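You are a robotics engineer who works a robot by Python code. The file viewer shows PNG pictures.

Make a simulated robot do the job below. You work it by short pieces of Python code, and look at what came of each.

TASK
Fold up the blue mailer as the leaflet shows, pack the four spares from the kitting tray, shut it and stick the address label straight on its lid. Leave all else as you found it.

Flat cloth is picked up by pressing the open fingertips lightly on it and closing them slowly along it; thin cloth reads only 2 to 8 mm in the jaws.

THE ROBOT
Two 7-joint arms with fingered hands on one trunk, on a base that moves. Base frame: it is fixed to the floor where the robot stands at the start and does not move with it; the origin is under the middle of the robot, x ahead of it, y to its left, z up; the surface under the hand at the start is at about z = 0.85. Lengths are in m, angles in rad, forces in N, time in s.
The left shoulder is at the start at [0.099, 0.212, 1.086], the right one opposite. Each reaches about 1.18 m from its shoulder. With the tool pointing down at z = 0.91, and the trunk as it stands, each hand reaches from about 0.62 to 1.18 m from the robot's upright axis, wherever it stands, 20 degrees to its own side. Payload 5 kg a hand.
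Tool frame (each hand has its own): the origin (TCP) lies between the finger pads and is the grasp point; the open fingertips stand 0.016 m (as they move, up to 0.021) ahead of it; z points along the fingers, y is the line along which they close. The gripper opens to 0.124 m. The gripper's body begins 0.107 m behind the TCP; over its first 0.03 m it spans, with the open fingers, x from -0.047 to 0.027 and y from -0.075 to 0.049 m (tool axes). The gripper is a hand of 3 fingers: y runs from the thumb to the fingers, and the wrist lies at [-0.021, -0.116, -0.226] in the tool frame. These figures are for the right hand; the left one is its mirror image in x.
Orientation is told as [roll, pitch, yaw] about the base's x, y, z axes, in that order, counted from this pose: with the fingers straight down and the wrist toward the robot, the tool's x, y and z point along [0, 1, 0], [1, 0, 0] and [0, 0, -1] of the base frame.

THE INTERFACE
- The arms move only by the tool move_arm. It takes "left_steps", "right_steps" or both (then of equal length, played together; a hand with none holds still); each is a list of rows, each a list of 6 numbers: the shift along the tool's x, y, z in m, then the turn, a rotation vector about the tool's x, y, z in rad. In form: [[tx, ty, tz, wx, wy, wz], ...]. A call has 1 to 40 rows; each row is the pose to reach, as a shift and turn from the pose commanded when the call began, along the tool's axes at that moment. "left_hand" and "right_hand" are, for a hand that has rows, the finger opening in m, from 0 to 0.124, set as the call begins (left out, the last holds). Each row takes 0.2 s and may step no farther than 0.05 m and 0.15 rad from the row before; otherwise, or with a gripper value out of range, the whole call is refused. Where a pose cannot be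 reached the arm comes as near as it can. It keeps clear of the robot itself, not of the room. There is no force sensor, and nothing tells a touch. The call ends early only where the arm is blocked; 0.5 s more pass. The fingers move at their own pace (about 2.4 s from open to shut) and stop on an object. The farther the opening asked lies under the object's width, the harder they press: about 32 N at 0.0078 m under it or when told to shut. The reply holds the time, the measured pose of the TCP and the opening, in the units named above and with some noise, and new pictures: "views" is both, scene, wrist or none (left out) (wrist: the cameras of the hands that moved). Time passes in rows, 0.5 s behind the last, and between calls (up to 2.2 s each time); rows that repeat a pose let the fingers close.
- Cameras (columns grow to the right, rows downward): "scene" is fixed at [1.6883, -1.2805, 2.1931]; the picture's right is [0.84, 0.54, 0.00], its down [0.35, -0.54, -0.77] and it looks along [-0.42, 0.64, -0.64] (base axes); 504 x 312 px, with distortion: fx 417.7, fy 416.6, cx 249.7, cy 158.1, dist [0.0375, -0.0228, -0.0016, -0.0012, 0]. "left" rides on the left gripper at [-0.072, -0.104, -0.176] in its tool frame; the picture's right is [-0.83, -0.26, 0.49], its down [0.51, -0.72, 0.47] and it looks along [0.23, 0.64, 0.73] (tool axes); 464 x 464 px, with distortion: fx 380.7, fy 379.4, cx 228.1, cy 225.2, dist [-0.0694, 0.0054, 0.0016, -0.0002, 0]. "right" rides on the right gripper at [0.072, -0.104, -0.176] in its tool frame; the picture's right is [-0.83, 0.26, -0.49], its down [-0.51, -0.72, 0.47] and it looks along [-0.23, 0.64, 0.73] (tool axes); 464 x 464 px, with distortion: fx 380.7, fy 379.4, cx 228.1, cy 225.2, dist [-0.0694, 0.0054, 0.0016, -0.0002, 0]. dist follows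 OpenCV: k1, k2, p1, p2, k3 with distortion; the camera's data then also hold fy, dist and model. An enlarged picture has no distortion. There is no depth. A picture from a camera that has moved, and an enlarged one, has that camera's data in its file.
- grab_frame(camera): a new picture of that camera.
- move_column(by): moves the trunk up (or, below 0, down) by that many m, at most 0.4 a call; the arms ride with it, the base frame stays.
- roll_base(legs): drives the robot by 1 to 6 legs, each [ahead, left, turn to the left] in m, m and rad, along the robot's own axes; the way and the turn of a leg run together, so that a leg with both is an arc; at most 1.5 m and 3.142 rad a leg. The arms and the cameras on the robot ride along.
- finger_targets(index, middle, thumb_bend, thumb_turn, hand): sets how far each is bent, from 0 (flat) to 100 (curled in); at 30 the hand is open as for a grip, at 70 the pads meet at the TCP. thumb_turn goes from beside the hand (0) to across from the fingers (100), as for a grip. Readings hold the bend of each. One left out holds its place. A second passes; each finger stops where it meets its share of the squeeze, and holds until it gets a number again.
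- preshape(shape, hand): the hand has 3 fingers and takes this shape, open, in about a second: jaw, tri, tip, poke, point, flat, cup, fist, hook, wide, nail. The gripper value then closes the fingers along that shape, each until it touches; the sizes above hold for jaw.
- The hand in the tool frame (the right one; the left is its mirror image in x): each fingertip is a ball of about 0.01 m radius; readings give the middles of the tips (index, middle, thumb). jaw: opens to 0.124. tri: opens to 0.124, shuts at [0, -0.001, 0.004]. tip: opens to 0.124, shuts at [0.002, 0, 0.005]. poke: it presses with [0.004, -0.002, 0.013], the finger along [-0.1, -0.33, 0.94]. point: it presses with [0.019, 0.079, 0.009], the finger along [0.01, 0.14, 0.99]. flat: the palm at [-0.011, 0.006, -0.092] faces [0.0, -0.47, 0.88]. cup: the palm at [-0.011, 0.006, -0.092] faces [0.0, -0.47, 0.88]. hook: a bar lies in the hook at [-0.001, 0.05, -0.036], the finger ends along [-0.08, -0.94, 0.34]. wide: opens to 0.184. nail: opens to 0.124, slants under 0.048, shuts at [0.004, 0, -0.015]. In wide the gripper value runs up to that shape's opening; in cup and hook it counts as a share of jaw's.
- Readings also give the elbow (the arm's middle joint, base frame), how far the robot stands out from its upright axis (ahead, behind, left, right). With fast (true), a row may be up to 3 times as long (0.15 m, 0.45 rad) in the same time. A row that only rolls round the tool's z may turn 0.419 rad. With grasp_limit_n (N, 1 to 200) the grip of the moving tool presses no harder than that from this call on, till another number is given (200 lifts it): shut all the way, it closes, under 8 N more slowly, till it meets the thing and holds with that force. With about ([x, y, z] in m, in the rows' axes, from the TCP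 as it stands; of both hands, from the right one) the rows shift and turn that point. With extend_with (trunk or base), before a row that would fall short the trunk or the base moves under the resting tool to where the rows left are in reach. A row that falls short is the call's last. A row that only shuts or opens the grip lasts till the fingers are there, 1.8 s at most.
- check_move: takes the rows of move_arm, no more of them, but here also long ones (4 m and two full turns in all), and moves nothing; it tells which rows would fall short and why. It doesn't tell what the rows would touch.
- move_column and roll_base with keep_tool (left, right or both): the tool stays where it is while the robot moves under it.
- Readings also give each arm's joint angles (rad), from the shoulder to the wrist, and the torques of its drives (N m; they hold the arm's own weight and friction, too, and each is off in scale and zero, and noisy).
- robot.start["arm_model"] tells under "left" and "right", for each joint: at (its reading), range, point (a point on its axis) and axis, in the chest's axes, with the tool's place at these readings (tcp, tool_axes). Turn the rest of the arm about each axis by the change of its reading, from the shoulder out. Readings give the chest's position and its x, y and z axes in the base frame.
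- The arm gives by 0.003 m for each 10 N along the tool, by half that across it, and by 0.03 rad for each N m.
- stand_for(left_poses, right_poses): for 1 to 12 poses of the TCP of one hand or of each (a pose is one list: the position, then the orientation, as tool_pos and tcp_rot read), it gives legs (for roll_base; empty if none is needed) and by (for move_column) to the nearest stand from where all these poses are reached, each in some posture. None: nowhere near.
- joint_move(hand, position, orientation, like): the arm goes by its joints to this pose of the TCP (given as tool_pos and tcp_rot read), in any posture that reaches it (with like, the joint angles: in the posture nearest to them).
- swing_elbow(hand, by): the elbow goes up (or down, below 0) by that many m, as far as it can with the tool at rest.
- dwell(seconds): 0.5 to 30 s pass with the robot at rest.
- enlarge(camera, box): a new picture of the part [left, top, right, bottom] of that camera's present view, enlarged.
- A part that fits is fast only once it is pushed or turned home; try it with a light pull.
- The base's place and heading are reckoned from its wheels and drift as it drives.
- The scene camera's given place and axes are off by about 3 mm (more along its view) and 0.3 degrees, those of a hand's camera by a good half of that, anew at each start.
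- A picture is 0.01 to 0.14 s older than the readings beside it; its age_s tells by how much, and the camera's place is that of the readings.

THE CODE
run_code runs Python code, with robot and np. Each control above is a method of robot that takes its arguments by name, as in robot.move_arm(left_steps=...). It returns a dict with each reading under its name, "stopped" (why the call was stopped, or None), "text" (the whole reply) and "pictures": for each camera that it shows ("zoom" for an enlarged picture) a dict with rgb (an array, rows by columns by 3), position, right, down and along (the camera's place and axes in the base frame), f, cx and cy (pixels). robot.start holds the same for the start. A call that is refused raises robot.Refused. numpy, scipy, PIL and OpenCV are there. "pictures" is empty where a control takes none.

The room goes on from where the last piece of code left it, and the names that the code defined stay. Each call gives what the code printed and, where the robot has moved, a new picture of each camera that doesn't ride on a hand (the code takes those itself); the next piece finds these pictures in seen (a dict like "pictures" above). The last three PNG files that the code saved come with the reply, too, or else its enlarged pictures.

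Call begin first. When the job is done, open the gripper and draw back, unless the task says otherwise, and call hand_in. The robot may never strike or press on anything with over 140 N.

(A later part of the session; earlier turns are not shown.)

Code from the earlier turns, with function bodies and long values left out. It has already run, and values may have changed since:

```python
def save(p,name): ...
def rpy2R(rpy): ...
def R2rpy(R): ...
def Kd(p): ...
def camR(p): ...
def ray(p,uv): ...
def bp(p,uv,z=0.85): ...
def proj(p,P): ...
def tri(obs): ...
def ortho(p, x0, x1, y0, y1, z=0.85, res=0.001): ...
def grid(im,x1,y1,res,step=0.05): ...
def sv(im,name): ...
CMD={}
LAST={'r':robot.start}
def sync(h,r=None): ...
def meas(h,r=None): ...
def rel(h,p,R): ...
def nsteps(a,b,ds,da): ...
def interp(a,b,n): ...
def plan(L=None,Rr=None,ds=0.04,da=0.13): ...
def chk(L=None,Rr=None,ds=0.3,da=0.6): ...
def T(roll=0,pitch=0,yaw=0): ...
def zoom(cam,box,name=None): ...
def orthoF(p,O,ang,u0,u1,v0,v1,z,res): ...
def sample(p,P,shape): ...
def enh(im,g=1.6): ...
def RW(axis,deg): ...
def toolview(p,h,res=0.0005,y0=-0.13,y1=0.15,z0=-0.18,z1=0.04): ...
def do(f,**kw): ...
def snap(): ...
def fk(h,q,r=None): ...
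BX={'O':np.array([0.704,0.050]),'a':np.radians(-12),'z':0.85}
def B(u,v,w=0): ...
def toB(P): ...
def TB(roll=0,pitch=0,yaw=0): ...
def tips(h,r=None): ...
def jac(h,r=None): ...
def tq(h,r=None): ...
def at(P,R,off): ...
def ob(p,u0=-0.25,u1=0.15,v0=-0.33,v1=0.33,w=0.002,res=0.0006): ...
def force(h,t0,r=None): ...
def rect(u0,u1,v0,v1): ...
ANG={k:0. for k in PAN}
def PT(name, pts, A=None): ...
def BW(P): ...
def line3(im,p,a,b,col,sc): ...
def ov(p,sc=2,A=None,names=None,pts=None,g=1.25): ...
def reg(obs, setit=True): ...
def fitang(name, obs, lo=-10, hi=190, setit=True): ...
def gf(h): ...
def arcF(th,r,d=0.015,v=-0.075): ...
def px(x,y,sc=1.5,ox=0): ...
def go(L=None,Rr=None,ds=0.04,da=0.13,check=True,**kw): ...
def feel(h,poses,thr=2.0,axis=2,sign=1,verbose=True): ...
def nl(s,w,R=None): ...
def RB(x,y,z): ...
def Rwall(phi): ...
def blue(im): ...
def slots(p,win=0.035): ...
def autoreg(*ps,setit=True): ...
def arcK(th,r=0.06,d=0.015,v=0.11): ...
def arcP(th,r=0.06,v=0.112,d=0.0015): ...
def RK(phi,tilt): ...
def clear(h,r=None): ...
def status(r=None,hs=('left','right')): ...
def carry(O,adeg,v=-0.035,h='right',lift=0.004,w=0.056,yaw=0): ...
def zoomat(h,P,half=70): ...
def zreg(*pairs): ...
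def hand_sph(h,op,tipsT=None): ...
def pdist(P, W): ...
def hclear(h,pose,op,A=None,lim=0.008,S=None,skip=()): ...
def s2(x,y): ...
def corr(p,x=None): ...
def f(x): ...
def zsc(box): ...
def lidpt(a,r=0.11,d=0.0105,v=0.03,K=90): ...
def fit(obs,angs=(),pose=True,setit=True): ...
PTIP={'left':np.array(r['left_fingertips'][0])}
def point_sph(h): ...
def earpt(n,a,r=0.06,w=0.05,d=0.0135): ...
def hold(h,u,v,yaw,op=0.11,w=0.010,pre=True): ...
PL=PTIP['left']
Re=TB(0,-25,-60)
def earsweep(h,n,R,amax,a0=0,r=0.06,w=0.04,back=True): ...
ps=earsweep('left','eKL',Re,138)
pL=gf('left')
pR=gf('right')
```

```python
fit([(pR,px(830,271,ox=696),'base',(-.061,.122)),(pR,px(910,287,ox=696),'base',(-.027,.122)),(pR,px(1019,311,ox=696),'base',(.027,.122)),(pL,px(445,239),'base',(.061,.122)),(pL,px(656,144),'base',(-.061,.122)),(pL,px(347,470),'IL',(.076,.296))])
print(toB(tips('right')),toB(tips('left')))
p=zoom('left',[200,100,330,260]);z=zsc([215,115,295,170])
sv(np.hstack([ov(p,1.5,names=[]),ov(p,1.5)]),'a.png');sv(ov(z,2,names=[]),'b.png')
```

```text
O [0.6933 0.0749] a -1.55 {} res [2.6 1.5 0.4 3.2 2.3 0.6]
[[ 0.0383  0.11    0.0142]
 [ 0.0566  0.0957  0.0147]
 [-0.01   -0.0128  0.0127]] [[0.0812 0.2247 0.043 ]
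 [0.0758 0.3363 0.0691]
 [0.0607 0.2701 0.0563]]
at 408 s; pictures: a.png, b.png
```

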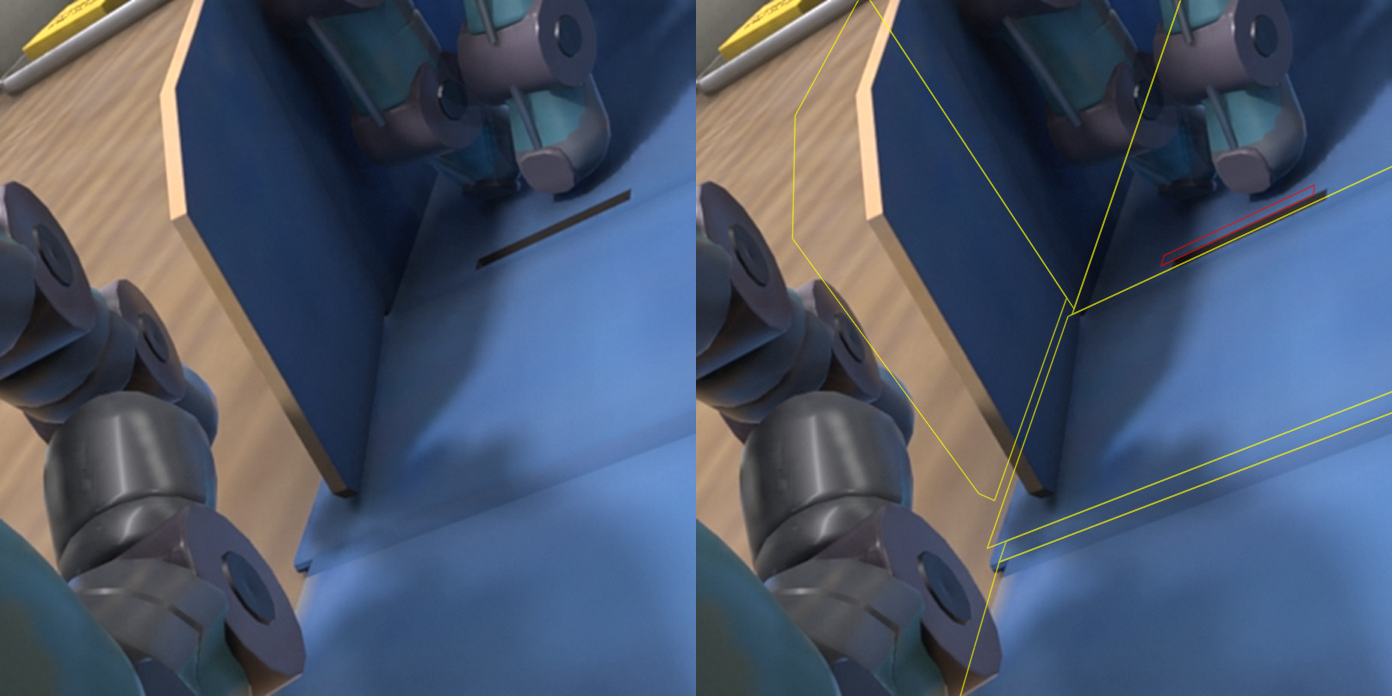

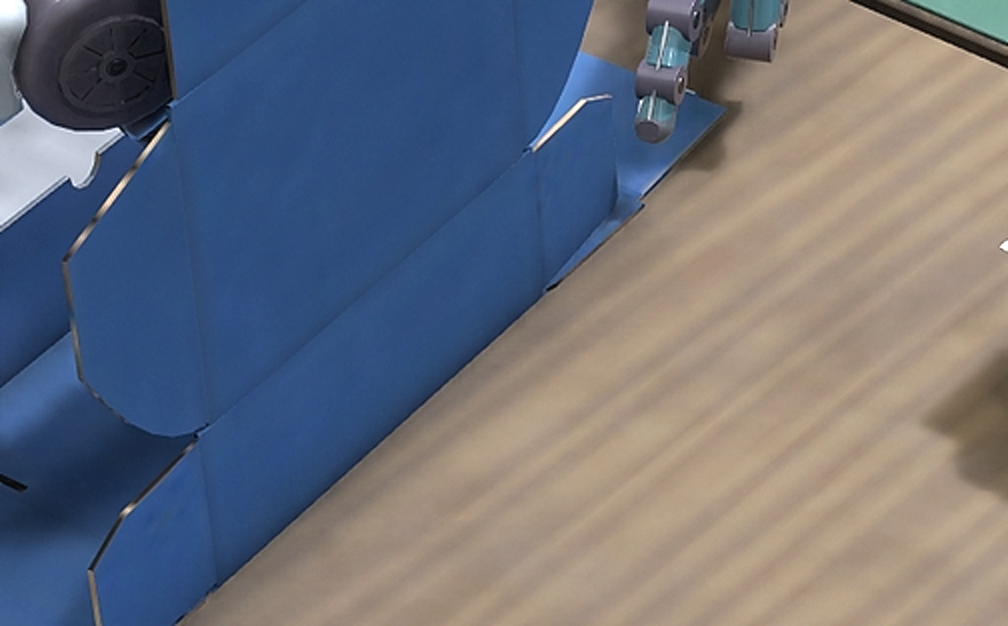

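```python
ANG['eKL']=10
p0,Rc=CMD['left']
go(L=[(p0+[0,0.06,0.02],None),(p0+[-0.05,0.18,0.12],None)],Rr=[(CMD['right'][0]+[-0.008,0,0.03],None),(B(-0.005,-0.0,0.04),TB(0,0,80))],rh=0.124,ds=0.02,quiet=True)
go(Rr=[(B(-0.005,0,0.026),None)],quiet=True,ds=0.005);t0=tq('right')
go(Rr=[(B(-0.005,0,0.010),None)],ds=0.004)
print('F',-force('right',t0),LAST['r']['right_fingertips'],LAST['r']['right_bend'])
p1=gf('right')
for v in np.arange(0.004,0.061,0.008):
    go(Rr=[(B(-0.005,v,0.010),None)],quiet=True,ds=0.004,check=False)
    print(v.round(3),'F',(-force('right',t0)).round(1),((meas('right')[0]-CMD['right'][0])*1000).round(1),LAST['r']['right_bend'])
p2=gf('right')
sv(np.hstack([ov(p1,1.5),ov(p2,1.5)]),'a.png')
```

```text
right pos [0.6881 0.074  0.8655] rpy [-0.005 -0.02   1.369] open 0.1177 err [-0.2496 -1.0671  5.5   ] ang 0.021 q [2.131, 0.745, -1.456, 1.616, 1.862, -1.058, -0.581] elb [0.3709, -0.3602, 1.0616]
  clearance (table,stand) [('right', 0.132, 0.142)]
F [ 0.6216 -0.9571 13.0387] [[0.0082, 0.0694, 0.0033], [-0.0149, 0.0722, 0.0042], [0.0001, -0.0735, 0.0017]] [31.0, 30.0, 33.0, 97.0]
0.004 F [-0.   0.1 13.2] [ 1.4 -1.9  7.5] [31.0, 32.0, 33.0, 97.0]
0.012 F [ 1.4 -1.1 10.8] [ 1.6 -1.9  7. ] [31.0, 29.0, 36.0, 97.0]
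0.02 F [ 2.1 -2.3 16.2] [ 0.5 -4.2  7.2] [31.0, 32.0, 38.0, 97.0]
0.028 F [ 1.6 -2.2 12.8] [-1.  -2.1  6.6] [31.0, 30.0, 37.0, 97.0]
0.036 F [-2.7 -3.1 13. ] [ 0.9 -2.2  7.7] [31.0, 30.0, 37.0, 97.0]
0.044 F [-0.8 -2.7 13.4] [ 0.6 -3.2  7.1] [31.0, 30.0, 37.0, 97.0]
0.052 F [ 1.4 -3.8 11.8] [-0.7 -2.4  7.4] [31.0, 30.0, 37.0, 97.0]
0.06 F [-1.3 -3.9 14.5] [ 0.  -2.6  7. ] [31.0, 31.0, 38.0, 97.0]
at 424 s; pictures: scene, a.png
```

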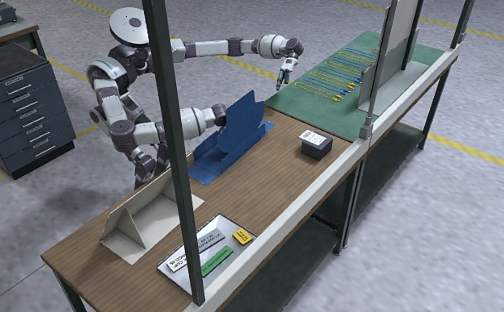

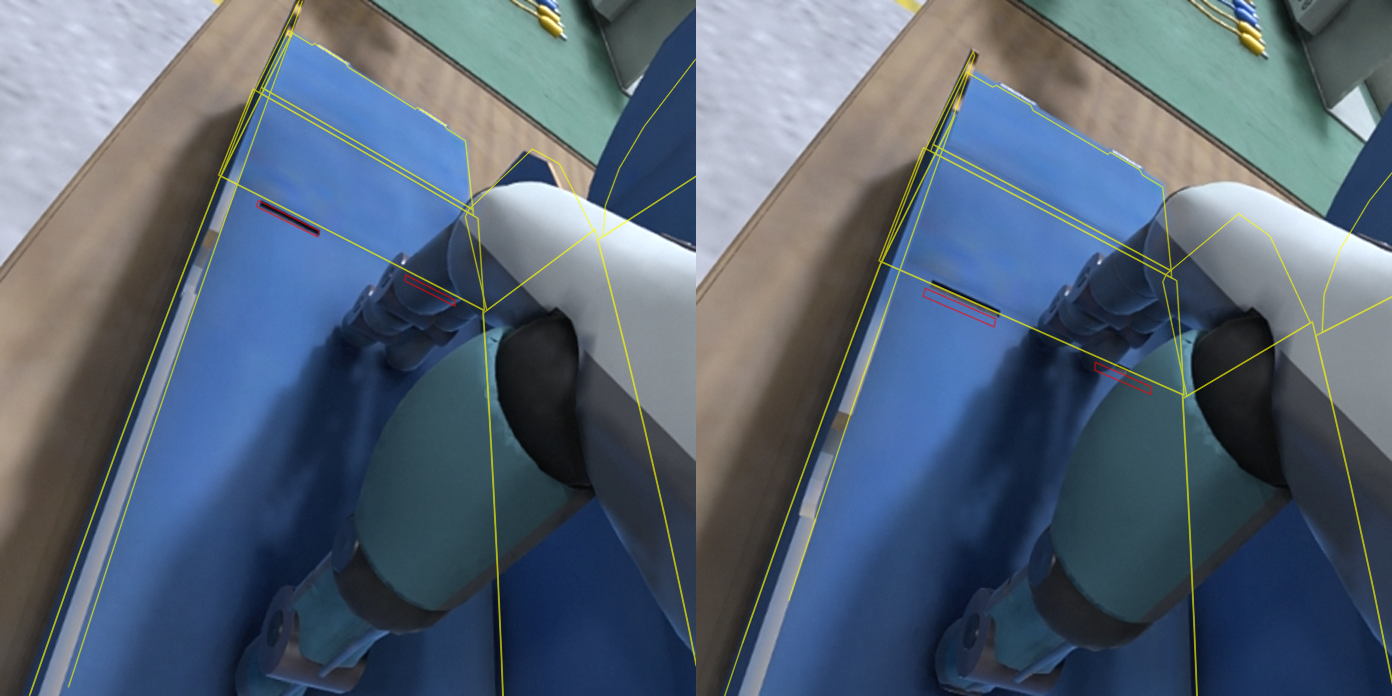

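```python
go(Rr=[(B(-0.005,0.06,0.03),None),(B(-0.01,-0.03,0.15),TB(0,0,60))],ds=0.025,quiet=True)
ps=zreg(('right',1),('right',-1))
def straddle(h,v,yaw=0,w=0.024,op=0.03,u=-0.0835):
    k='Rr' if h=='right' else 'L';hk='rh' if h=='right' else 'lh'
    go(**{k:[(B(u,v,0.135),TB(0,0,yaw))],hk:op},quiet=True)
    go(**{k:[(B(u,v,w),None)]},ds=0.02,quiet=True)
    p=gf(h)
    go(**{k:[(None,None)],hk:0.0},grasp_limit_n=200)
    return p
print(hclear('right',(B(-0.0835,0.02,0.024),TB()),0.03,lim=0.012));print(hclear('right',(B(-0.0835,0.02,0.018),TB()),0.003,lim=0.012))
p1=straddle('right',0.02)
p2=gf('right');print(LAST['r']['right_fingertips'])
sv(np.hstack([ov(p1,1.5),ov(p2,1.5)]),'a.png')
```

```text
slots [(0.044, 0.122), (-0.044, 0.122)]
O [0.6935 0.0791] a -1.8812861902846856 shift [0.     0.0042] res mm [1.0679 0.9789]
idxT/base:6 midT/base:6 idxT/table:9 midT/table:9 thT/table:10
thT/F:-2 midT/F:-1 idxT/F:-1 idxT/base:-0 midT/base:-0 idxT/table:3 midT/table:3 thT/table:4 th2/F:5 thT/base:6
right pos [0.6114 0.101  0.8732] rpy [ 0.001  0.    -0.032] open 0.0005 err [ 0.6973 -0.82   -0.8   ] ang 0.001 q [2.37, 0.696, -1.73, 2.103, 1.005, -1.396, 1.522] elb [0.3841, -0.3429, 1.142]
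  clearance (table,stand) [('right', 0.141, 0.261)]
[[0.0079, 0.0068, 0.0052], [-0.0161, 0.0081, 0.0032], [0.0, -0.0097, 0.003]]
at 434 s; pictures: scene, a.png
```

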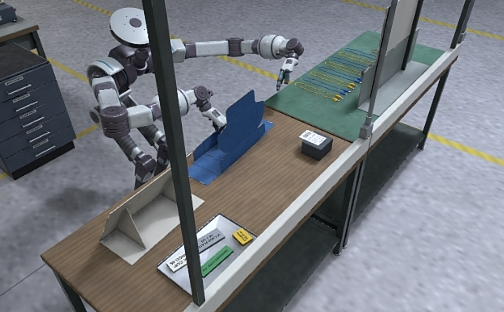

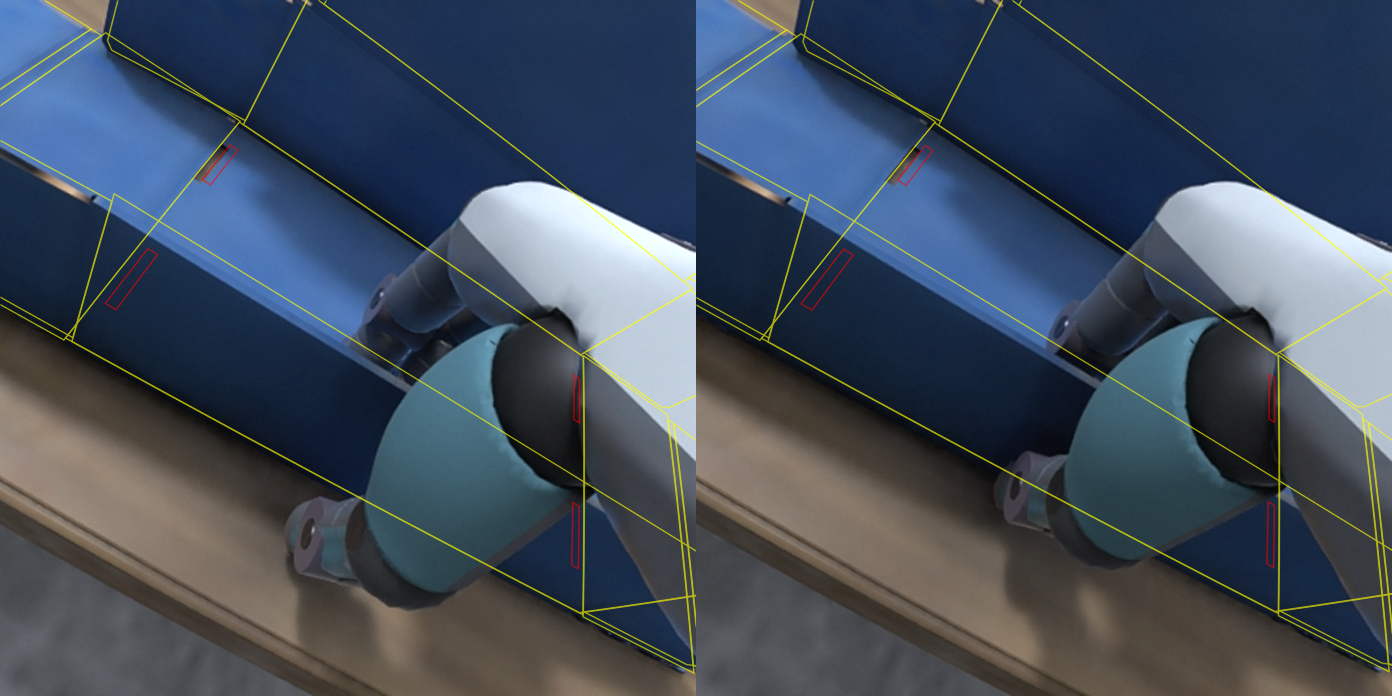

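```python
def moveheld(h,O,adeg,lift=0.002):
    k='Rr' if h=='right' else 'L'
    q=toB(CMD[h][0]);Rl=RW([0,0,1],-np.degrees(BX['a']))@CMD[h][1]
    go(**{k:[(B(*q)+[0,0,lift],None)]},quiet=True)
    BX['O']=np.array(O,float);BX['a']=np.radians(adeg)
    go(**{k:[(B(*q)+[0,0,lift],RW([0,0,1],adeg)@Rl),(B(*q),None)]},ds=0.015,da=0.05,quiet=True)
moveheld('right',[0.70,0.15],-8)
t0=tq('right')
go(Rr=[(CMD['right'][0]-[0,0,0.009],None)],ds=0.003);print(-force('right',t0),toB(tips('right')))
go(L=[at(B(0.02,0.2,0.15),TB(0,0,-75),PL)])
pL=gf('left');ps=zreg(('left',1),('left',-1),('right',1))
sv(np.hstack([ov(pL,1.5),ov(gf('right'),1.5)]),'a.png');sv(ov(zsc([190,70,330,190]),2),'b.png')
```

```text
right pos [0.6208 0.18   0.8731] rpy [ 0.006 -0.01  -0.136] open 0.0 err [ 0.7039 -1.4263  8.1   ] ang 0.012 q [2.347, 0.499, -1.712, 1.998, 1.004, -1.503, 1.684] elb [0.4291, -0.2614, 1.1464]
  clearance (table,stand) [('right', 0.14, 0.249)]
[ 2.4103  3.488  14.5197] [[-0.0751  0.0275  0.0174]
 [-0.0747  0.0042  0.0188]
 [-0.0913  0.018   0.0202]]
left pos [0.7587 0.4237 0.9989] rpy [ 0.001  0.005 -1.447] open 0.0 err [ 2.007  -0.4615 -0.8   ] ang 0.005 q [2.147, 0.756, -1.136, 1.189, 1.925, -1.569, -0.96] elb [0.3647, 0.6644, 1.0786]
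  clearance (table,stand) [('left', 0.232, 0.744)]
slots [(0.044, 0.122), (-0.044, 0.122), (0.044, -0.122), (0.044, 0.122)]
O [0.6981 0.1567] a -6.6763487171373574 shift [-0.0028  0.0063] res mm [0.7912 1.3233 0.7114 2.7377]
at 439 s; pictures: scene, a.png, b.png
```

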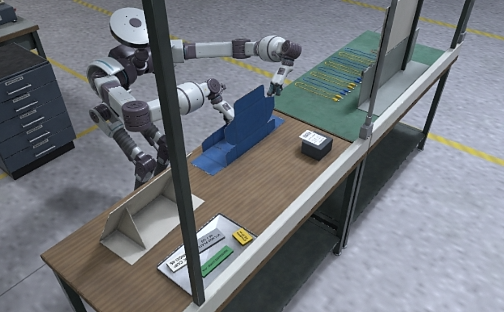

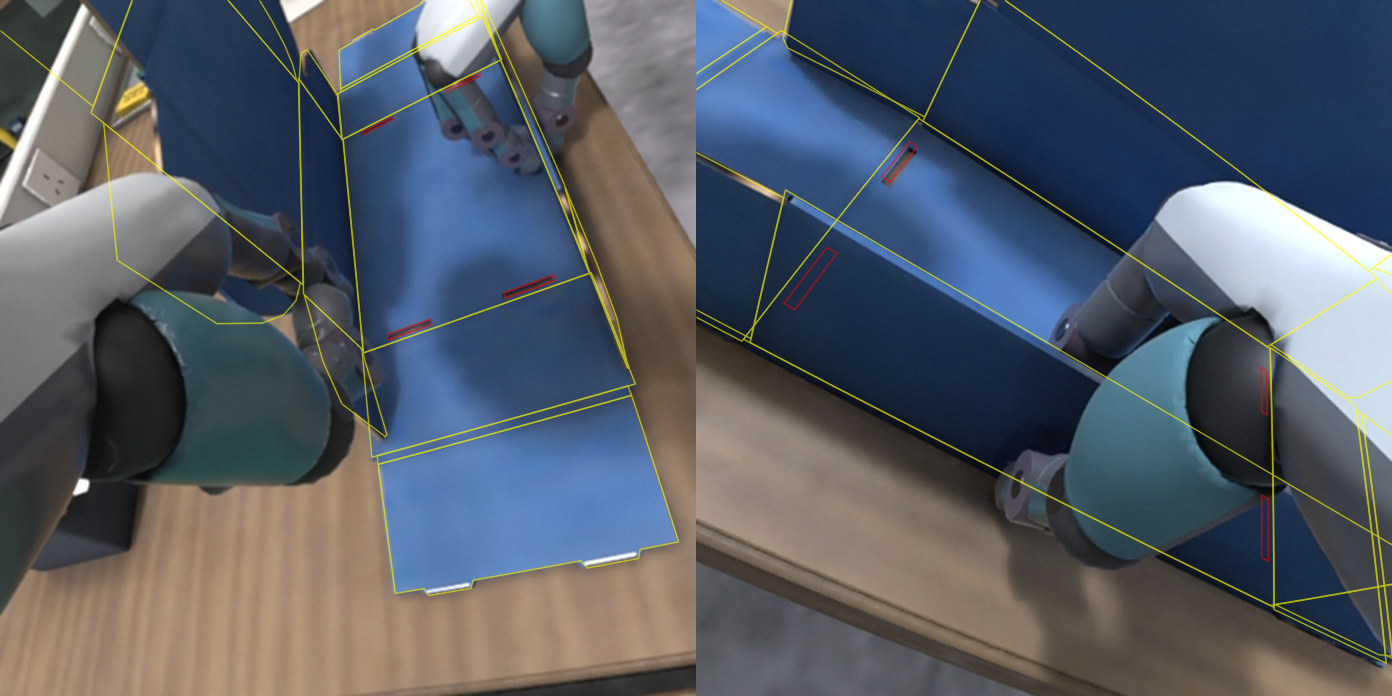

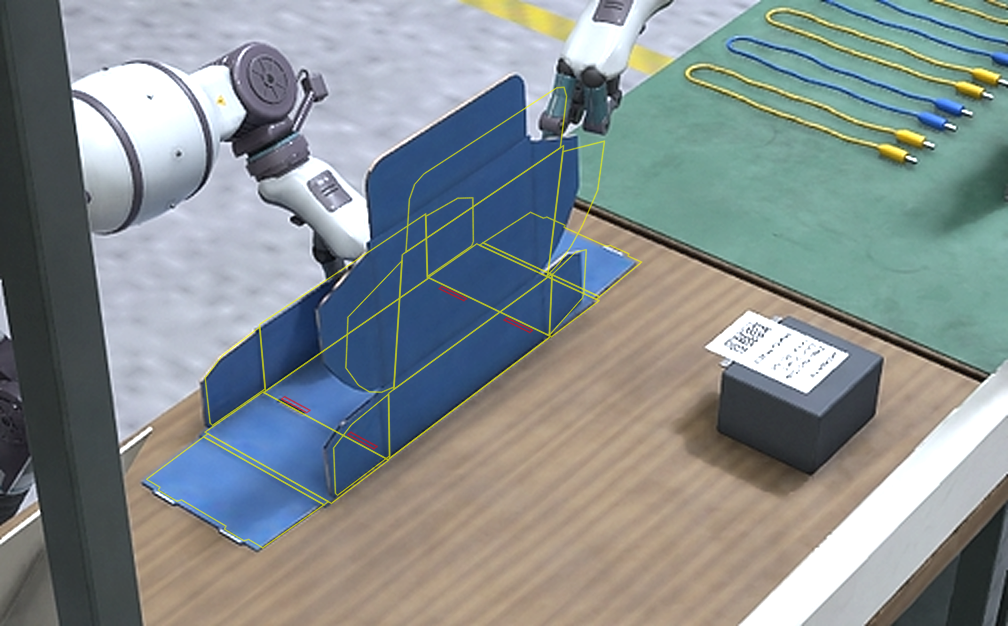

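```python
z1=zsc([190,70,330,190])
fit([(z1,s2(325,445),'eKR',(.145,-.203)),(z1,s2(577,137),'wL',(.292,.189)),(z1,s2(318,308),'wR',(.292,-.189)),(z1,s2(370,247),'lid',(.322,-.118)),(z1,s2(381,392),'K',(.162,-.1255)),(z1,s2(546,272),'K',(.162,.1255))],['K','lid'],pose=False)
sv(ov(z1,2),'b.png')
```

```text
O [0.6981 0.1567] a -6.68 {'K': 95.5, 'lid': -0.7} res [2.6 6.6 4.9 6.5 2.3 1.7]
at 439 s; pictures: b.png
```

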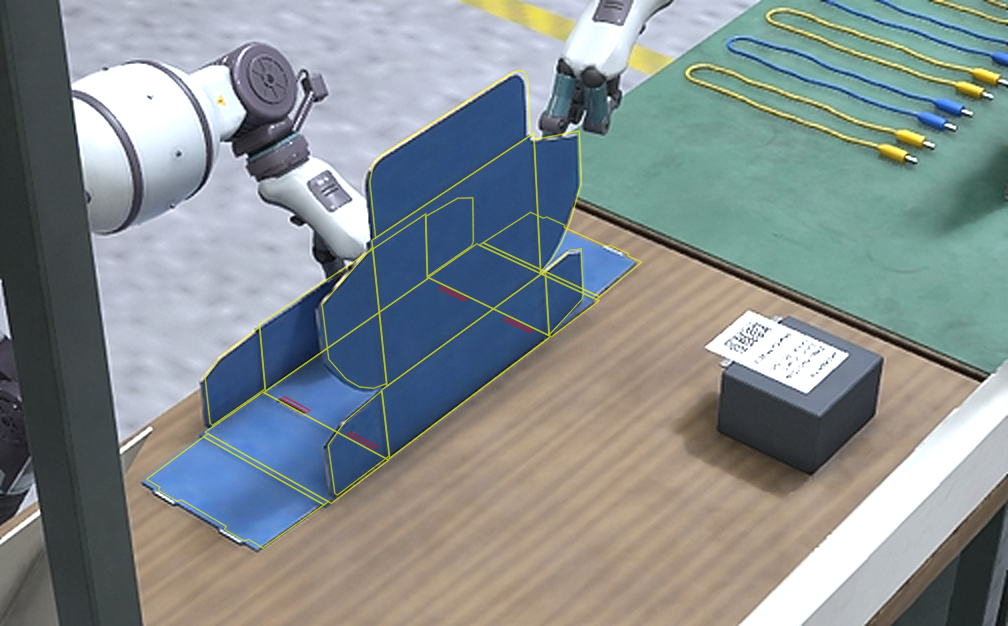

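```python
Re=TB(0,-25,-62)
go(L=[at(B(0.05,0.28,0.12),Re,PL),at(B(0.11,0.25,0.1),Re,PL),at(B(0.112,0.235,0.045),Re,PL),at(earpt('eKL',-8,r=0.064,w=0.04),Re,PL)],ds=0.025)
t0=tq('left')
for a in (2,12,22,32,42,52):
    go(L=[at(earpt('eKL',a,0.062,0.04),Re,PL)],ds=0.006,quiet=True,check=False)
    print(a,(-force('left',t0)).round(1),((meas('left')[0]-CMD['left'][0])*1000).round(1),toB(tips('left'))[0]-toB(earpt('eKL',a,0.062,0.04)))
pL=gf('left');pR=gf('right')
sv(np.hstack([ov(p,1.5,{'eKL':50}) for p in(pL,pR)]),'a.png');sv(ov(zsc([215,105,295,160]),2,{'eKL':50}),'b.png')
```

```text
left pos [0.815  0.4015 0.8631] rpy [ 0.004 -0.439 -1.2  ] open 0.0 err [ 3.5459 -1.042   1.0365] ang 0.005 q [1.801, 0.798, -0.995, 1.178, 2.122, -1.094, -1.098] elb [0.3322, 0.6807, 0.966]
  clearance (table,stand) [('left', 0.075, 0.789)]
2 [ 0.8 -1.1  0.1] [ 2.1 -0.2 -0.9] [ 0.0012 -0.0001 -0.0011]
12 [ 2.4 -0.6  0.7] [ 2.7 -0.4 -1.4] [ 0.0021 -0.0003 -0.0018]
22 [ 6.9 -2.4  2.7] [ 1.9 -0.7 -2. ] [ 0.0039 -0.0014 -0.0015]
32 [10.  -0.5  3.5] [4.5 1.7 0.4] [0.006  0.0025 0.0009]
42 [15.5  3.3  3.3] [4.6 3.3 0.7] [0.007  0.0056 0.0015]
52 [20.7  8.2  4. ] [6.1 6.8 2.9] [0.0094 0.0117 0.002 ]
at 448 s; pictures: scene, a.png, b.png
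```

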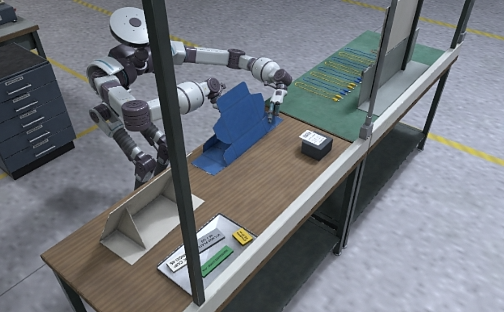

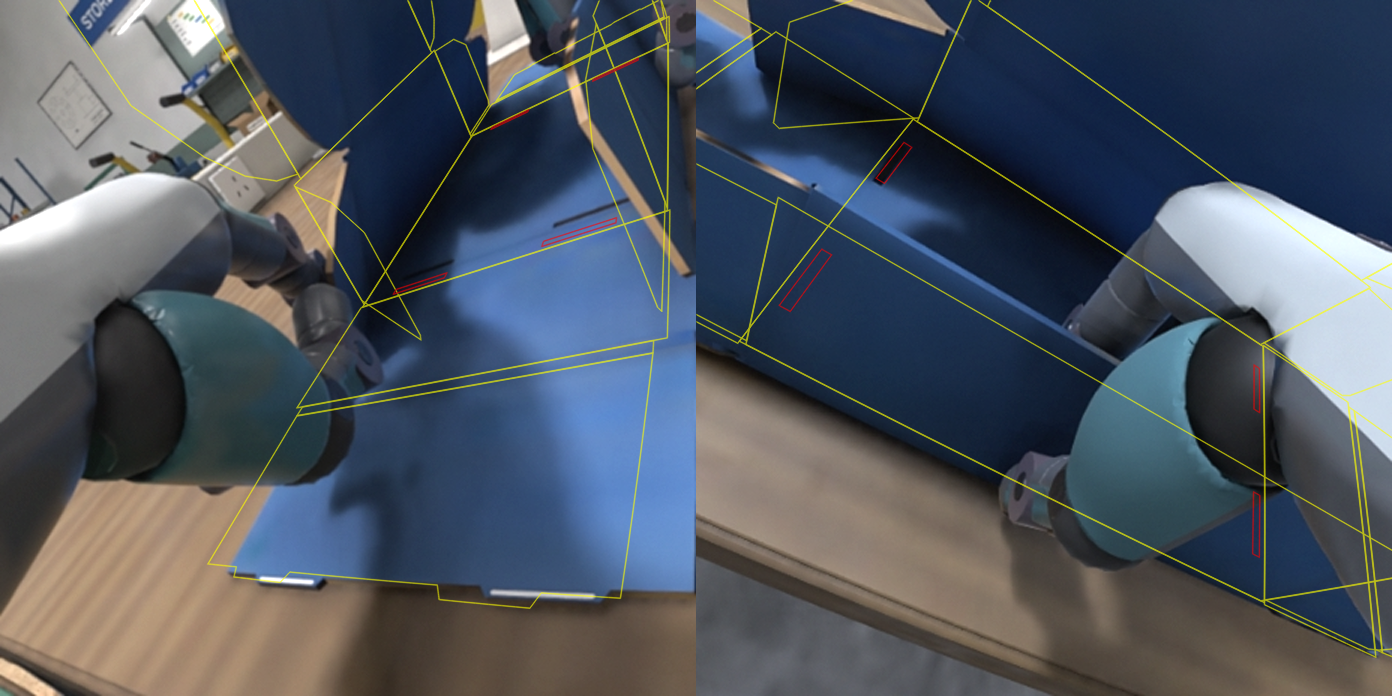

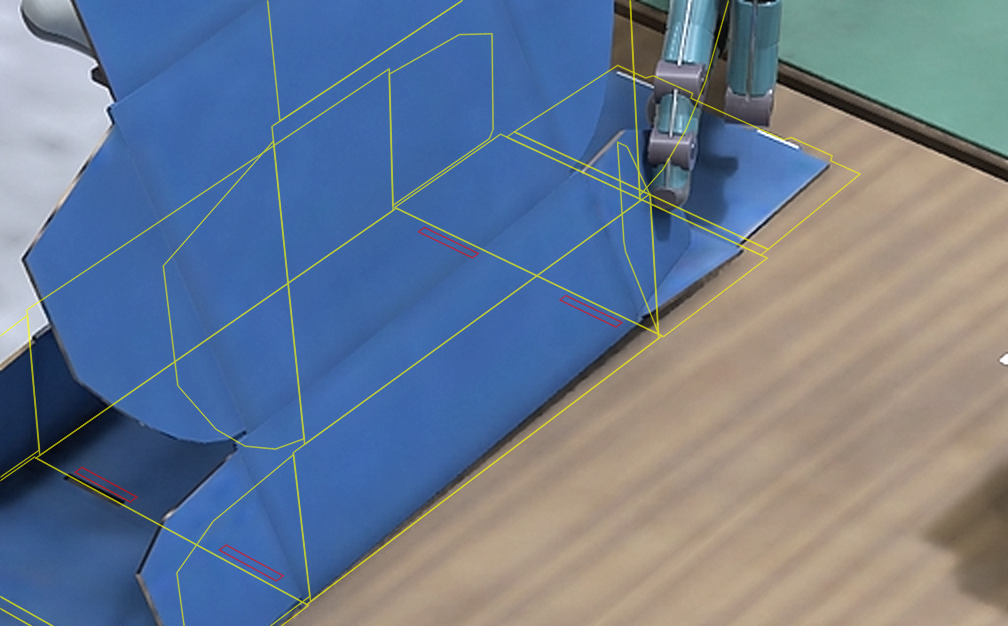

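```python
go(L=[at(earpt('eKL',a,0.062,0.04),Re,PL) for a in(40,25,10,-10)]+[at(B(0.112,0.24,0.05),Re,PL)],ds=0.01,quiet=True)
go(Rr=[(CMD['right'][0]+[0,0,0.009],None)],ds=0.003,quiet=True)
go(Rr=[(None,None)],rh=0.03,quiet=True)
go(Rr=[(CMD['right'][0]+[0,0,0.11],None),(B(-0.04,-0.1,0.15),TB(0,0,45))],L=[at(B(0.11,0.27,0.12),Re,PL),at(B(0.02,0.2,0.15),TB(0,0,-75),PL)],rh=0.03)
ps=zreg(('left',1),('right',-1),('right',1))
pL=gf('left');pR=gf('right');z1=zsc([190,70,330,190])
sv(np.hstack([ov(p,1.5) for p in(pL,pR)]),'a.png');sv(ov(z1,2),'b.png')
```

```text
left pos [0.7503 0.4313 0.9994] rpy [ 0.002 -0.001 -1.424] open 0.0003 err [ 1.8067 -0.7498 -0.3   ] ang 0.003 q [2.15, 0.791, -1.157, 1.227, 1.943, -1.543, -0.939] elb [0.3569, 0.6752, 1.0792]
right pos [0.6462 0.0599 1.0005] rpy [ 0.006 -0.005  0.667] open 0.0307 err [-0.5937 -2.0804  0.5   ] ang 0.008 q [2.388, 0.848, -1.504, 1.913, 1.485, -1.127, 0.463] elb [0.3329, -0.3958, 1.1505]
  clearance (table,stand) [('left', 0.237, 0.751), ('right', 0.267, 0.256)]
slots [(0.044, 0.122), (-0.044, 0.122), (0.044, 0.122)]
O [0.6938 0.1566] a -6.307656781056417 shift [-0.0043 -0.0005] res mm [1.8611 0.1005 1.416 ]
at 457 s; pictures: scene, a.png, b.png
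```

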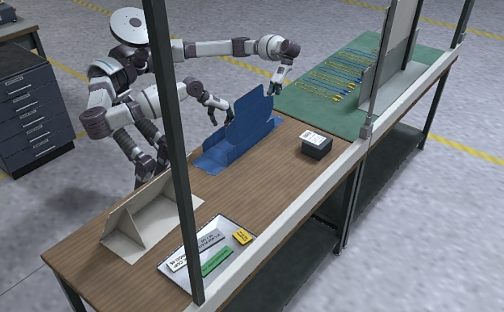

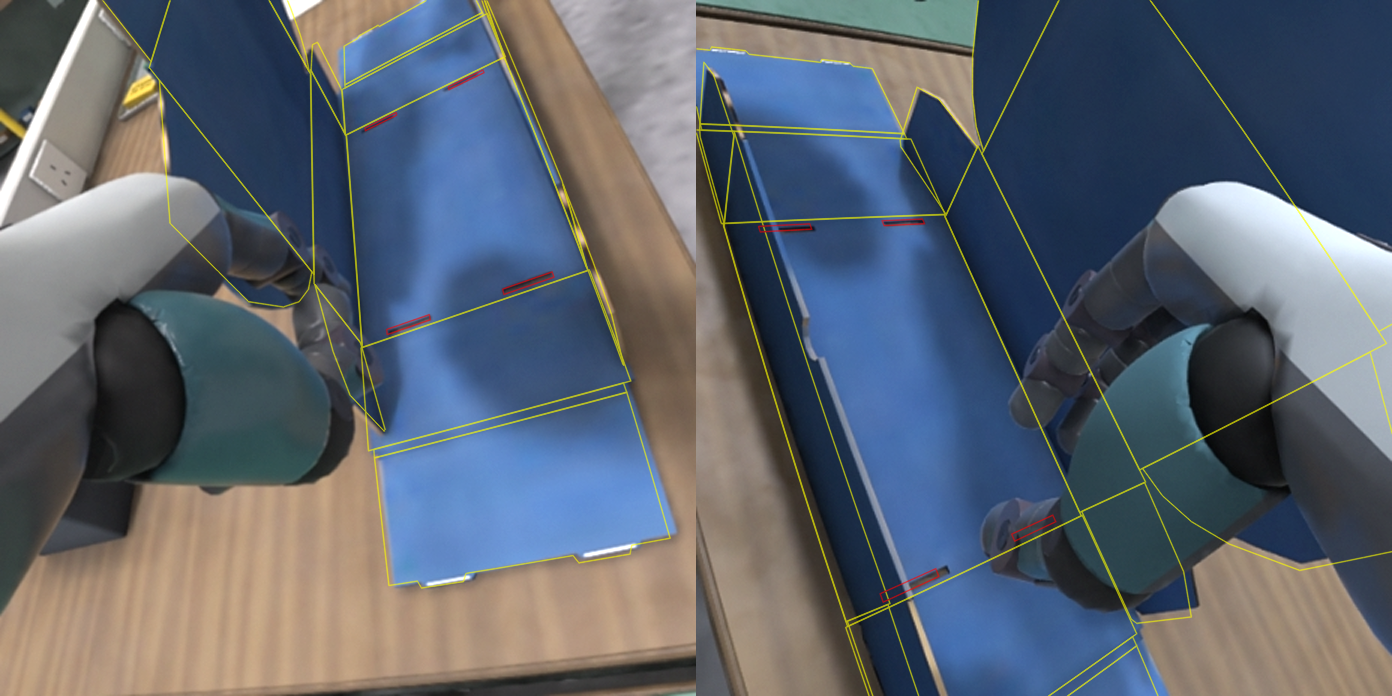

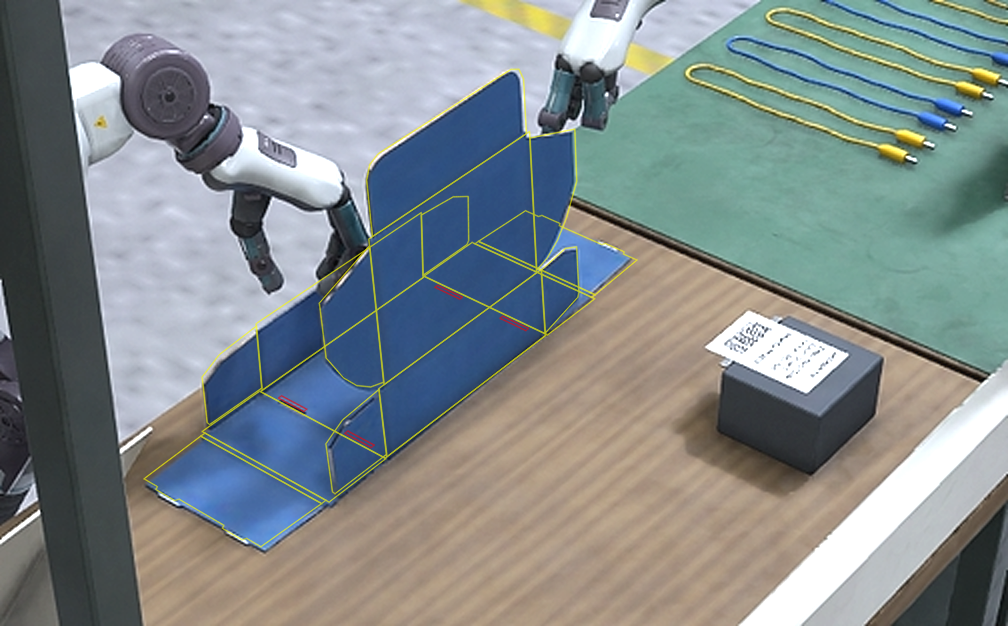

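```python
ANG['F']=91
def hh(poseL,SL,poseR,SR):
    A=np.array([poseL[0]+poseL[1]@s[1] for s in SL]);Bb=np.array([poseR[0]+poseR[1]@s[1] for s in SR])
    D=np.linalg.norm(A[:,None]-Bb[None],axis=2)-np.array([s[2] for s in SL])[:,None]-np.array([s[2] for s in SR])[None]
    i,j=np.unravel_index(D.argmin(),D.shape);return '%s-%s %.0f'%(SL[i][0],SR[j][0],D.min()*1000)
for w in(0.14,0.1,0.06,0.03): print(w,hclear('right',(B(-0.012,-0.005,w),TB()),0.04))
print(hclear('right',(B(0.008,-0.005,0.018),TB()),0.10,{'K':87}))
Re=TB(0,-22,-62)
for n in('eKL','eFL'):
    for a in(-8,20,50,90,120,140):
        A={n:max(a,0),'K':87}
        if n=='eFL':A['eKL']=93
        ps=at(earpt(n,a,0.063,0.024),Re,PL)
        print(n,a,hclear('left',ps,0,A,S=point_sph('left'),lim=0.008),'|',hh(ps,point_sph('left'),(B(0.008 if n=='eKL' else -0.02,-0.005,0.018),TB()),hand_sph('right',0.1)))
go(Rr=[(B(-0.03,-0.02,0.16),TB()),(B(-0.012,-0.005,0.12),TB()),(B(-0.012,-0.005,0.03),TB())],rh=0.04,ds=0.025)
go(Rr=[(B(-0.004,-0.005,0.028),TB())],rh=0.1,ds=0.002)
go(Rr=[(B(0.008,-0.005,0.026),TB()),(B(0.008,-0.005,0.009),TB())],ds=0.004)
print(toB(tips('right')))
ps=zreg(('left',1),('left',-1),('right',1))
pL=gf('left');pR=gf('right');z1=zsc([190,70,330,190])
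sv(np.hstack([ov(p,1.5,{'K':87}) for p in(pL,pR)]),'a.png');sv(ov(z1,2,{'K':87}),'b.png')
```

```text
0.14 
0.1 
0.06 
0.03 th2/F:6
idx2/K:-1 mid2/K:-1 idx1/K:-0 mid1/K:-0 idxT/base:-0 midT/base:-0 thT/base:2 idxT/table:3 midT/table:3 midT/K:5 idxT/K:5 thT/table:5
eKL -8 idx1/eKL:-5 idx2/eKL:-5 idxT/eKL:5 | idxT-idx2 163
eKL 20 idx2/eKL:-6 idxT/eKL:-3 idx1/eKL:-1 | idxT-idx2 164
eKL 50 idxT/eKL:-2 idx2/eKL:-1 | idxT-idxT 154
eKL 90 idxT/eKL:-0 idx2/eKL:4 idxT/SL:7 | idxT-idxT 123
eKL 120 idxT/eKL:1 idx2/eKL:6 idxT/base:7 | idxT-idxT 92
eKL 140 idxT/eKL:2 idx2/eKL:7 | idxT-idxT 70
eFL -8  | idx1-cam 158
eFL 20 idxT/eFL:-0 idx2/eFL:3 | idx1-cam 165
eFL 50 idxT/eFL:0 idx2/eFL:4 | idxT-th2 162
eFL 90 idxT/eFL:-0 idx2/eFL:4 | idxT-idxT 126
eFL 120 idxT/eFL:0 idx2/eFL:2 | idxT-idxT 98
eFL 140 idxT/eFL:-0 idx2/eFL:1 thT/eFL:5 idx1/eFL:5 th2/eFL:8 | idxT-th2 80
right pos [0.6813 0.1504 0.8809] rpy [ 0.005  0.004 -0.111] open 0.0395 err [-0.0431 -2.5692  0.9   ] ang 0.006 q [2.347, 0.534, -1.71, 1.873, 1.028, -1.41, 1.527] elb [0.4227, -0.2772, 1.1443]
  clearance (table,stand) [('right', 0.147, 0.243)]
right pos [0.6908 0.1502 0.8767] rpy [ 0.005  0.004 -0.111] open 0.0994 err [ 1.5053 -1.8902 -1.3   ] ang 0.006 q [2.34, 0.529, -1.71, 1.85, 1.025, -1.4, 1.513] elb [0.4227, -0.2718, 1.1432]
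  clearance (table,stand) [('right', 0.144, 0.24)]
right pos [0.7014 0.1509 0.8678] rpy [ 0.005 -0.013 -0.116] open 0.0994 err [0.1779 0.1282 8.8   ] ang 0.015 q [2.318, 0.522, -1.712, 1.82, 0.991, -1.386, 1.504] elb [0.4268, -0.2708, 1.1325]
  clearance (table,stand) [('right', 0.133, 0.234)]
[[ 0.0666  0.0034  0.0136]
 [ 0.0675 -0.0216  0.0149]
 [-0.0526 -0.0051  0.0136]]
slots [(0.044, 0.122), (-0.044, 0.122), (0.044, -0.122), (0.044, 0.122)]
O [0.7016 0.1557] a -4.611055688522881 shift [ 0.0078 -0.    ] res mm [0.7641 1.251  0.3879 1.6702]
at 463 s; pictures: scene, a.png, b.png
```

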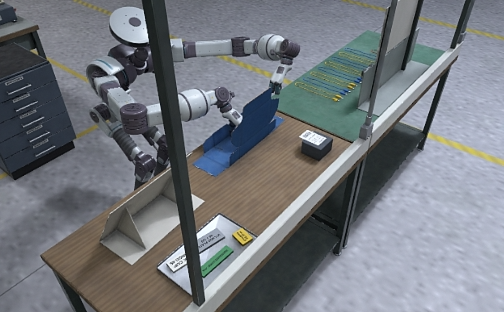

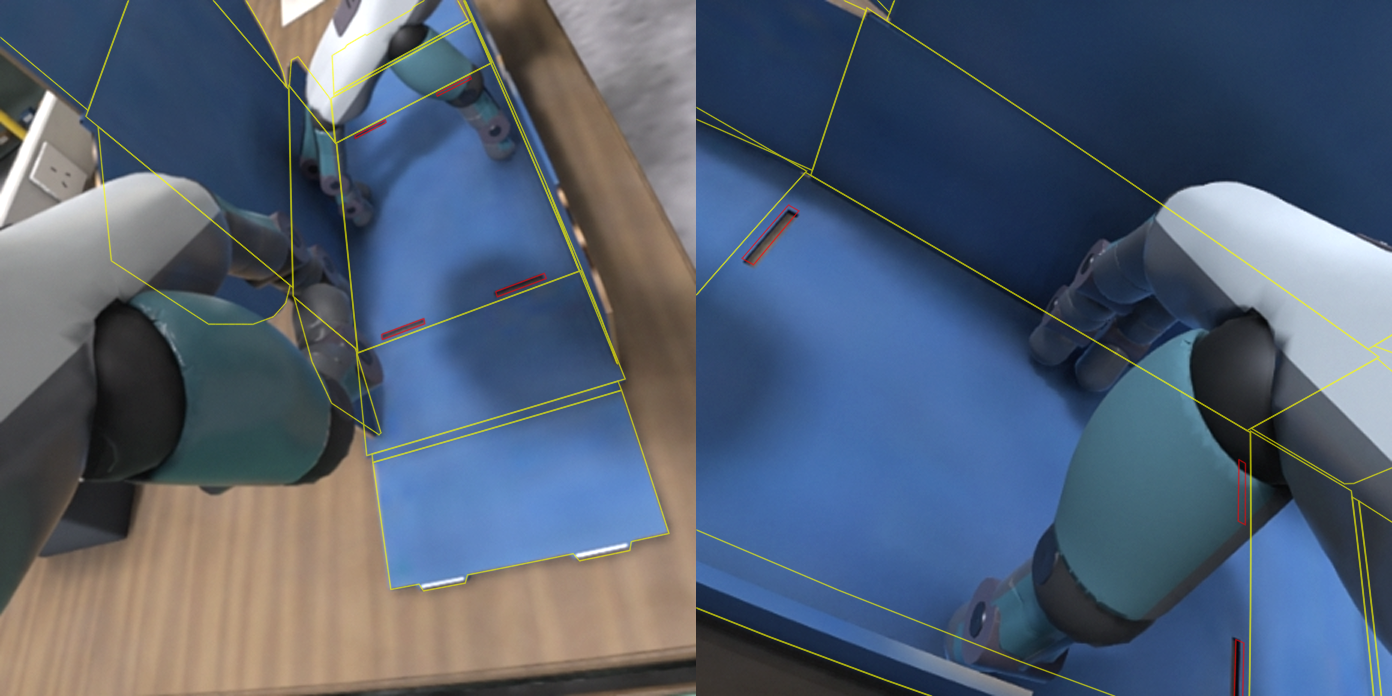

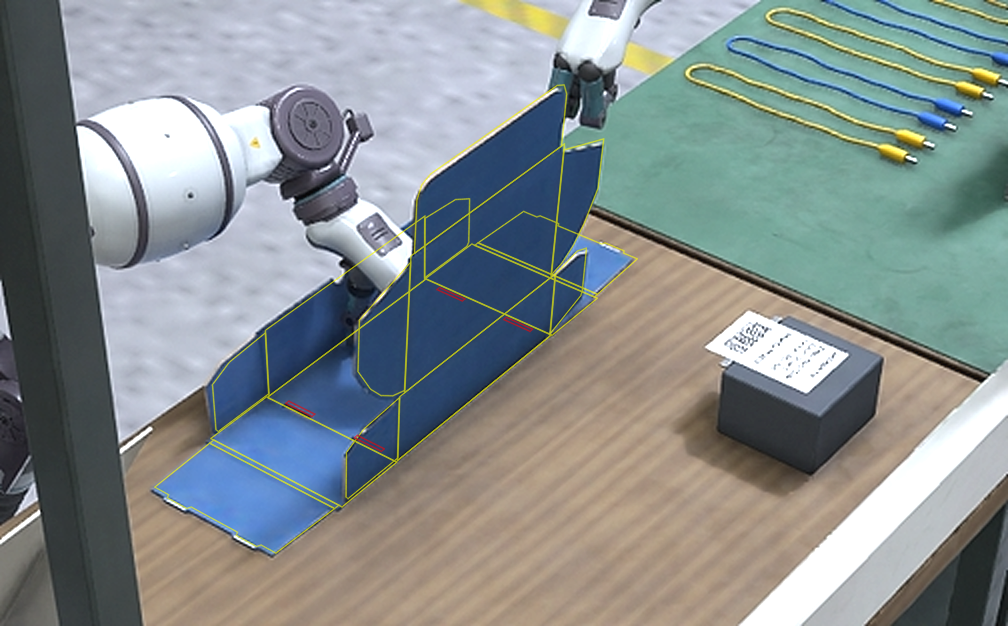

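```python
ANG['K']=87;ANG['F']=86
go(Rr=[(CMD['right'][0]+(B(0.004,0)-B(0,0)),None)],ds=0.002,quiet=True)
Re=TB(0,-24,-68)
go(L=[at(B(0.05,0.28,0.12),Re,PL),at(B(0.11,0.25,0.1),Re,PL),at(B(0.112,0.235,0.035),Re,PL),at(earpt('eKL',-12,r=0.066,w=0.025),Re,PL)],ds=0.025)
t0=tq('left')
for a in (0,10,20,30,40,50,60):
    P=earpt('eKL',a,0.064,0.025)
    go(L=[at(P,Re,PL)],ds=0.006,quiet=True,check=False)
    d=toB(tips('left'))[0]-toB(P)
    print(a,(-force('left',t0)).round(1),((meas('left')[0]-CMD['left'][0])*1000).round(1),d)
    if np.linalg.norm(d)>0.009:break
pL=gf('left');pR=gf('right')
sv(np.hstack([ov(p,1.5,{'eKL':a}) for p in(pL,pR)]),'a.png');sv(ov(zsc([215,105,295,160]),2,{'eKL':a}),'b.png')
```

```text
left pos [0.8247 0.4057 0.8439] rpy [ 0.003 -0.419 -1.267] open 0.0003 err [ 1.4817 -0.5414 -0.9823] ang 0.003 q [1.834, 0.744, -1.03, 1.054, 2.159, -1.18, -1.206] elb [0.3537, 0.6609, 0.9705]
  clearance (table,stand) [('left', 0.06, 0.794)]
0 [ 4.1 -2.4 -0.5] [ 2.4  0.6 -1.6] [ 0.0035  0.0001 -0.0014]
10 [ 2.7 -1.9  1.6] [ 2.4 -0.6 -1.3] [ 0.0036 -0.0012 -0.0011]
20 [ 2.  -1.7  2.7] [ 1.7  0.3 -0.7] [ 0.002   0.0004 -0.0017]
30 [ 5.2 -3.   2.2] [ 2.2 -1.2 -1.5] [ 0.0028 -0.0005 -0.0024]
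40 [ 2.9 -0.6  3.1] [ 1.9  0.6 -1.1] [ 0.0012  0.0002 -0.0014]
50 [ 0.9 -1.2  2.9] [ 0.7 -0.5 -1.1] [-0.0002 -0.0009 -0.0012]
60 [ 1.5 -2.3  3. ] [ 0.7  0.4 -1.4] [ 0.0014 -0.0005 -0.0017]
at 474 s; pictures: scene, a.png, b.png
```

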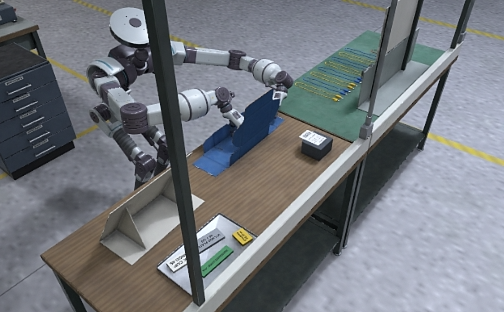

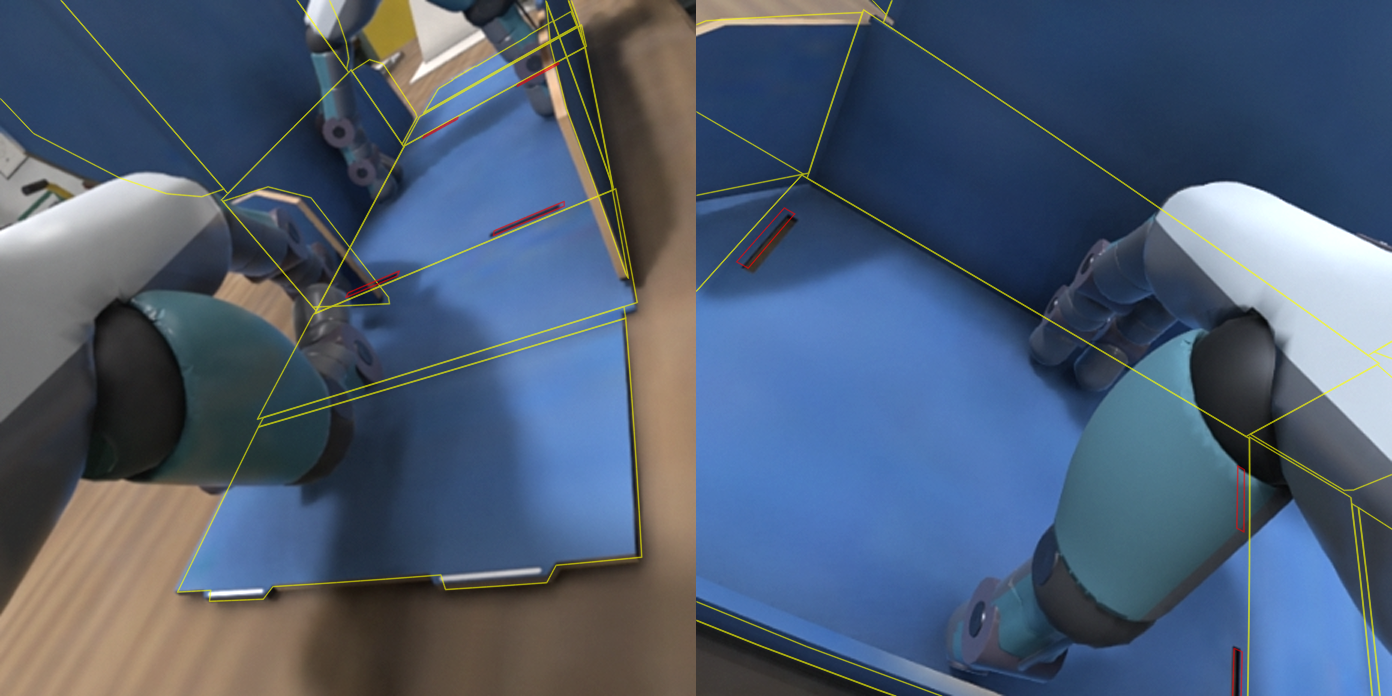

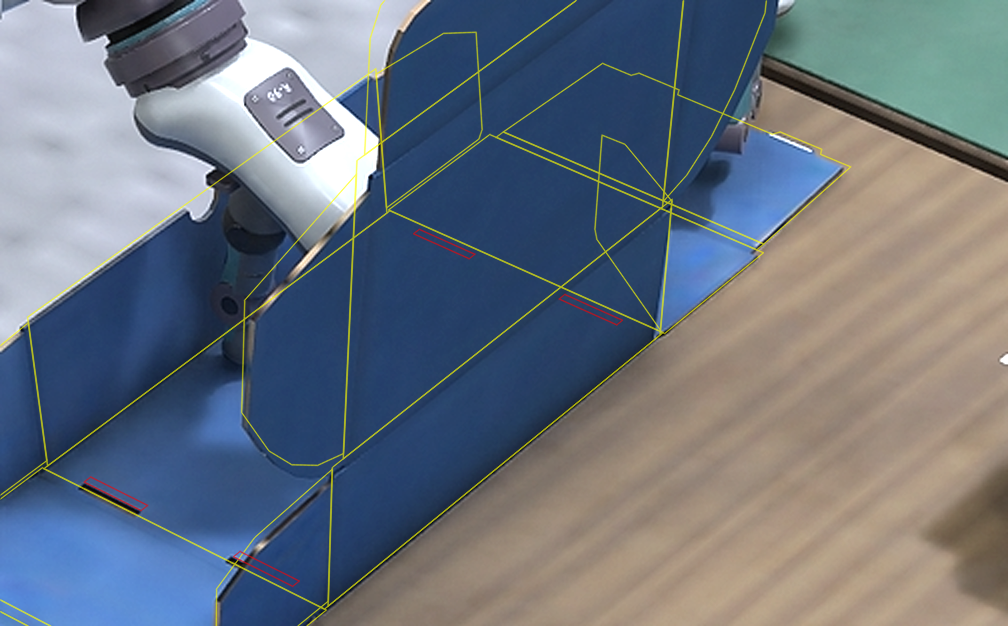

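```python
ps=earsweep('left','eKL',Re,140,a0=70,r=0.062,w=0.025)
go(L=[at(B(0.0,0.19,0.04),Re,PL),at(B(0.0,0.2,0.11),TB(0,0,-68),PL)],quiet=True)
pL=gf('left');pR=gf('right')
sv(np.hstack([ov(p,1.5,{'eKL':138}) for p in ps]),'a.png');sv(np.hstack([ov(p,1.5,{'eKL':90}) for p in(pL,pR)]),'b.png')
```

```text
left pos [0.7405 0.313  0.8469] rpy [ 0.001 -0.42  -1.269] open 0.0 err [ 2.1331  0.8098 -2.0186] ang 0.002 q [1.768, 0.859, -1.072, 1.485, 2.08, -0.949, -0.955] elb [0.3082, 0.7016, 0.9599]
  clearance (table,stand) [('left', 0.064, 0.696)]
at 481 s; pictures: scene, a.png, b.png
```

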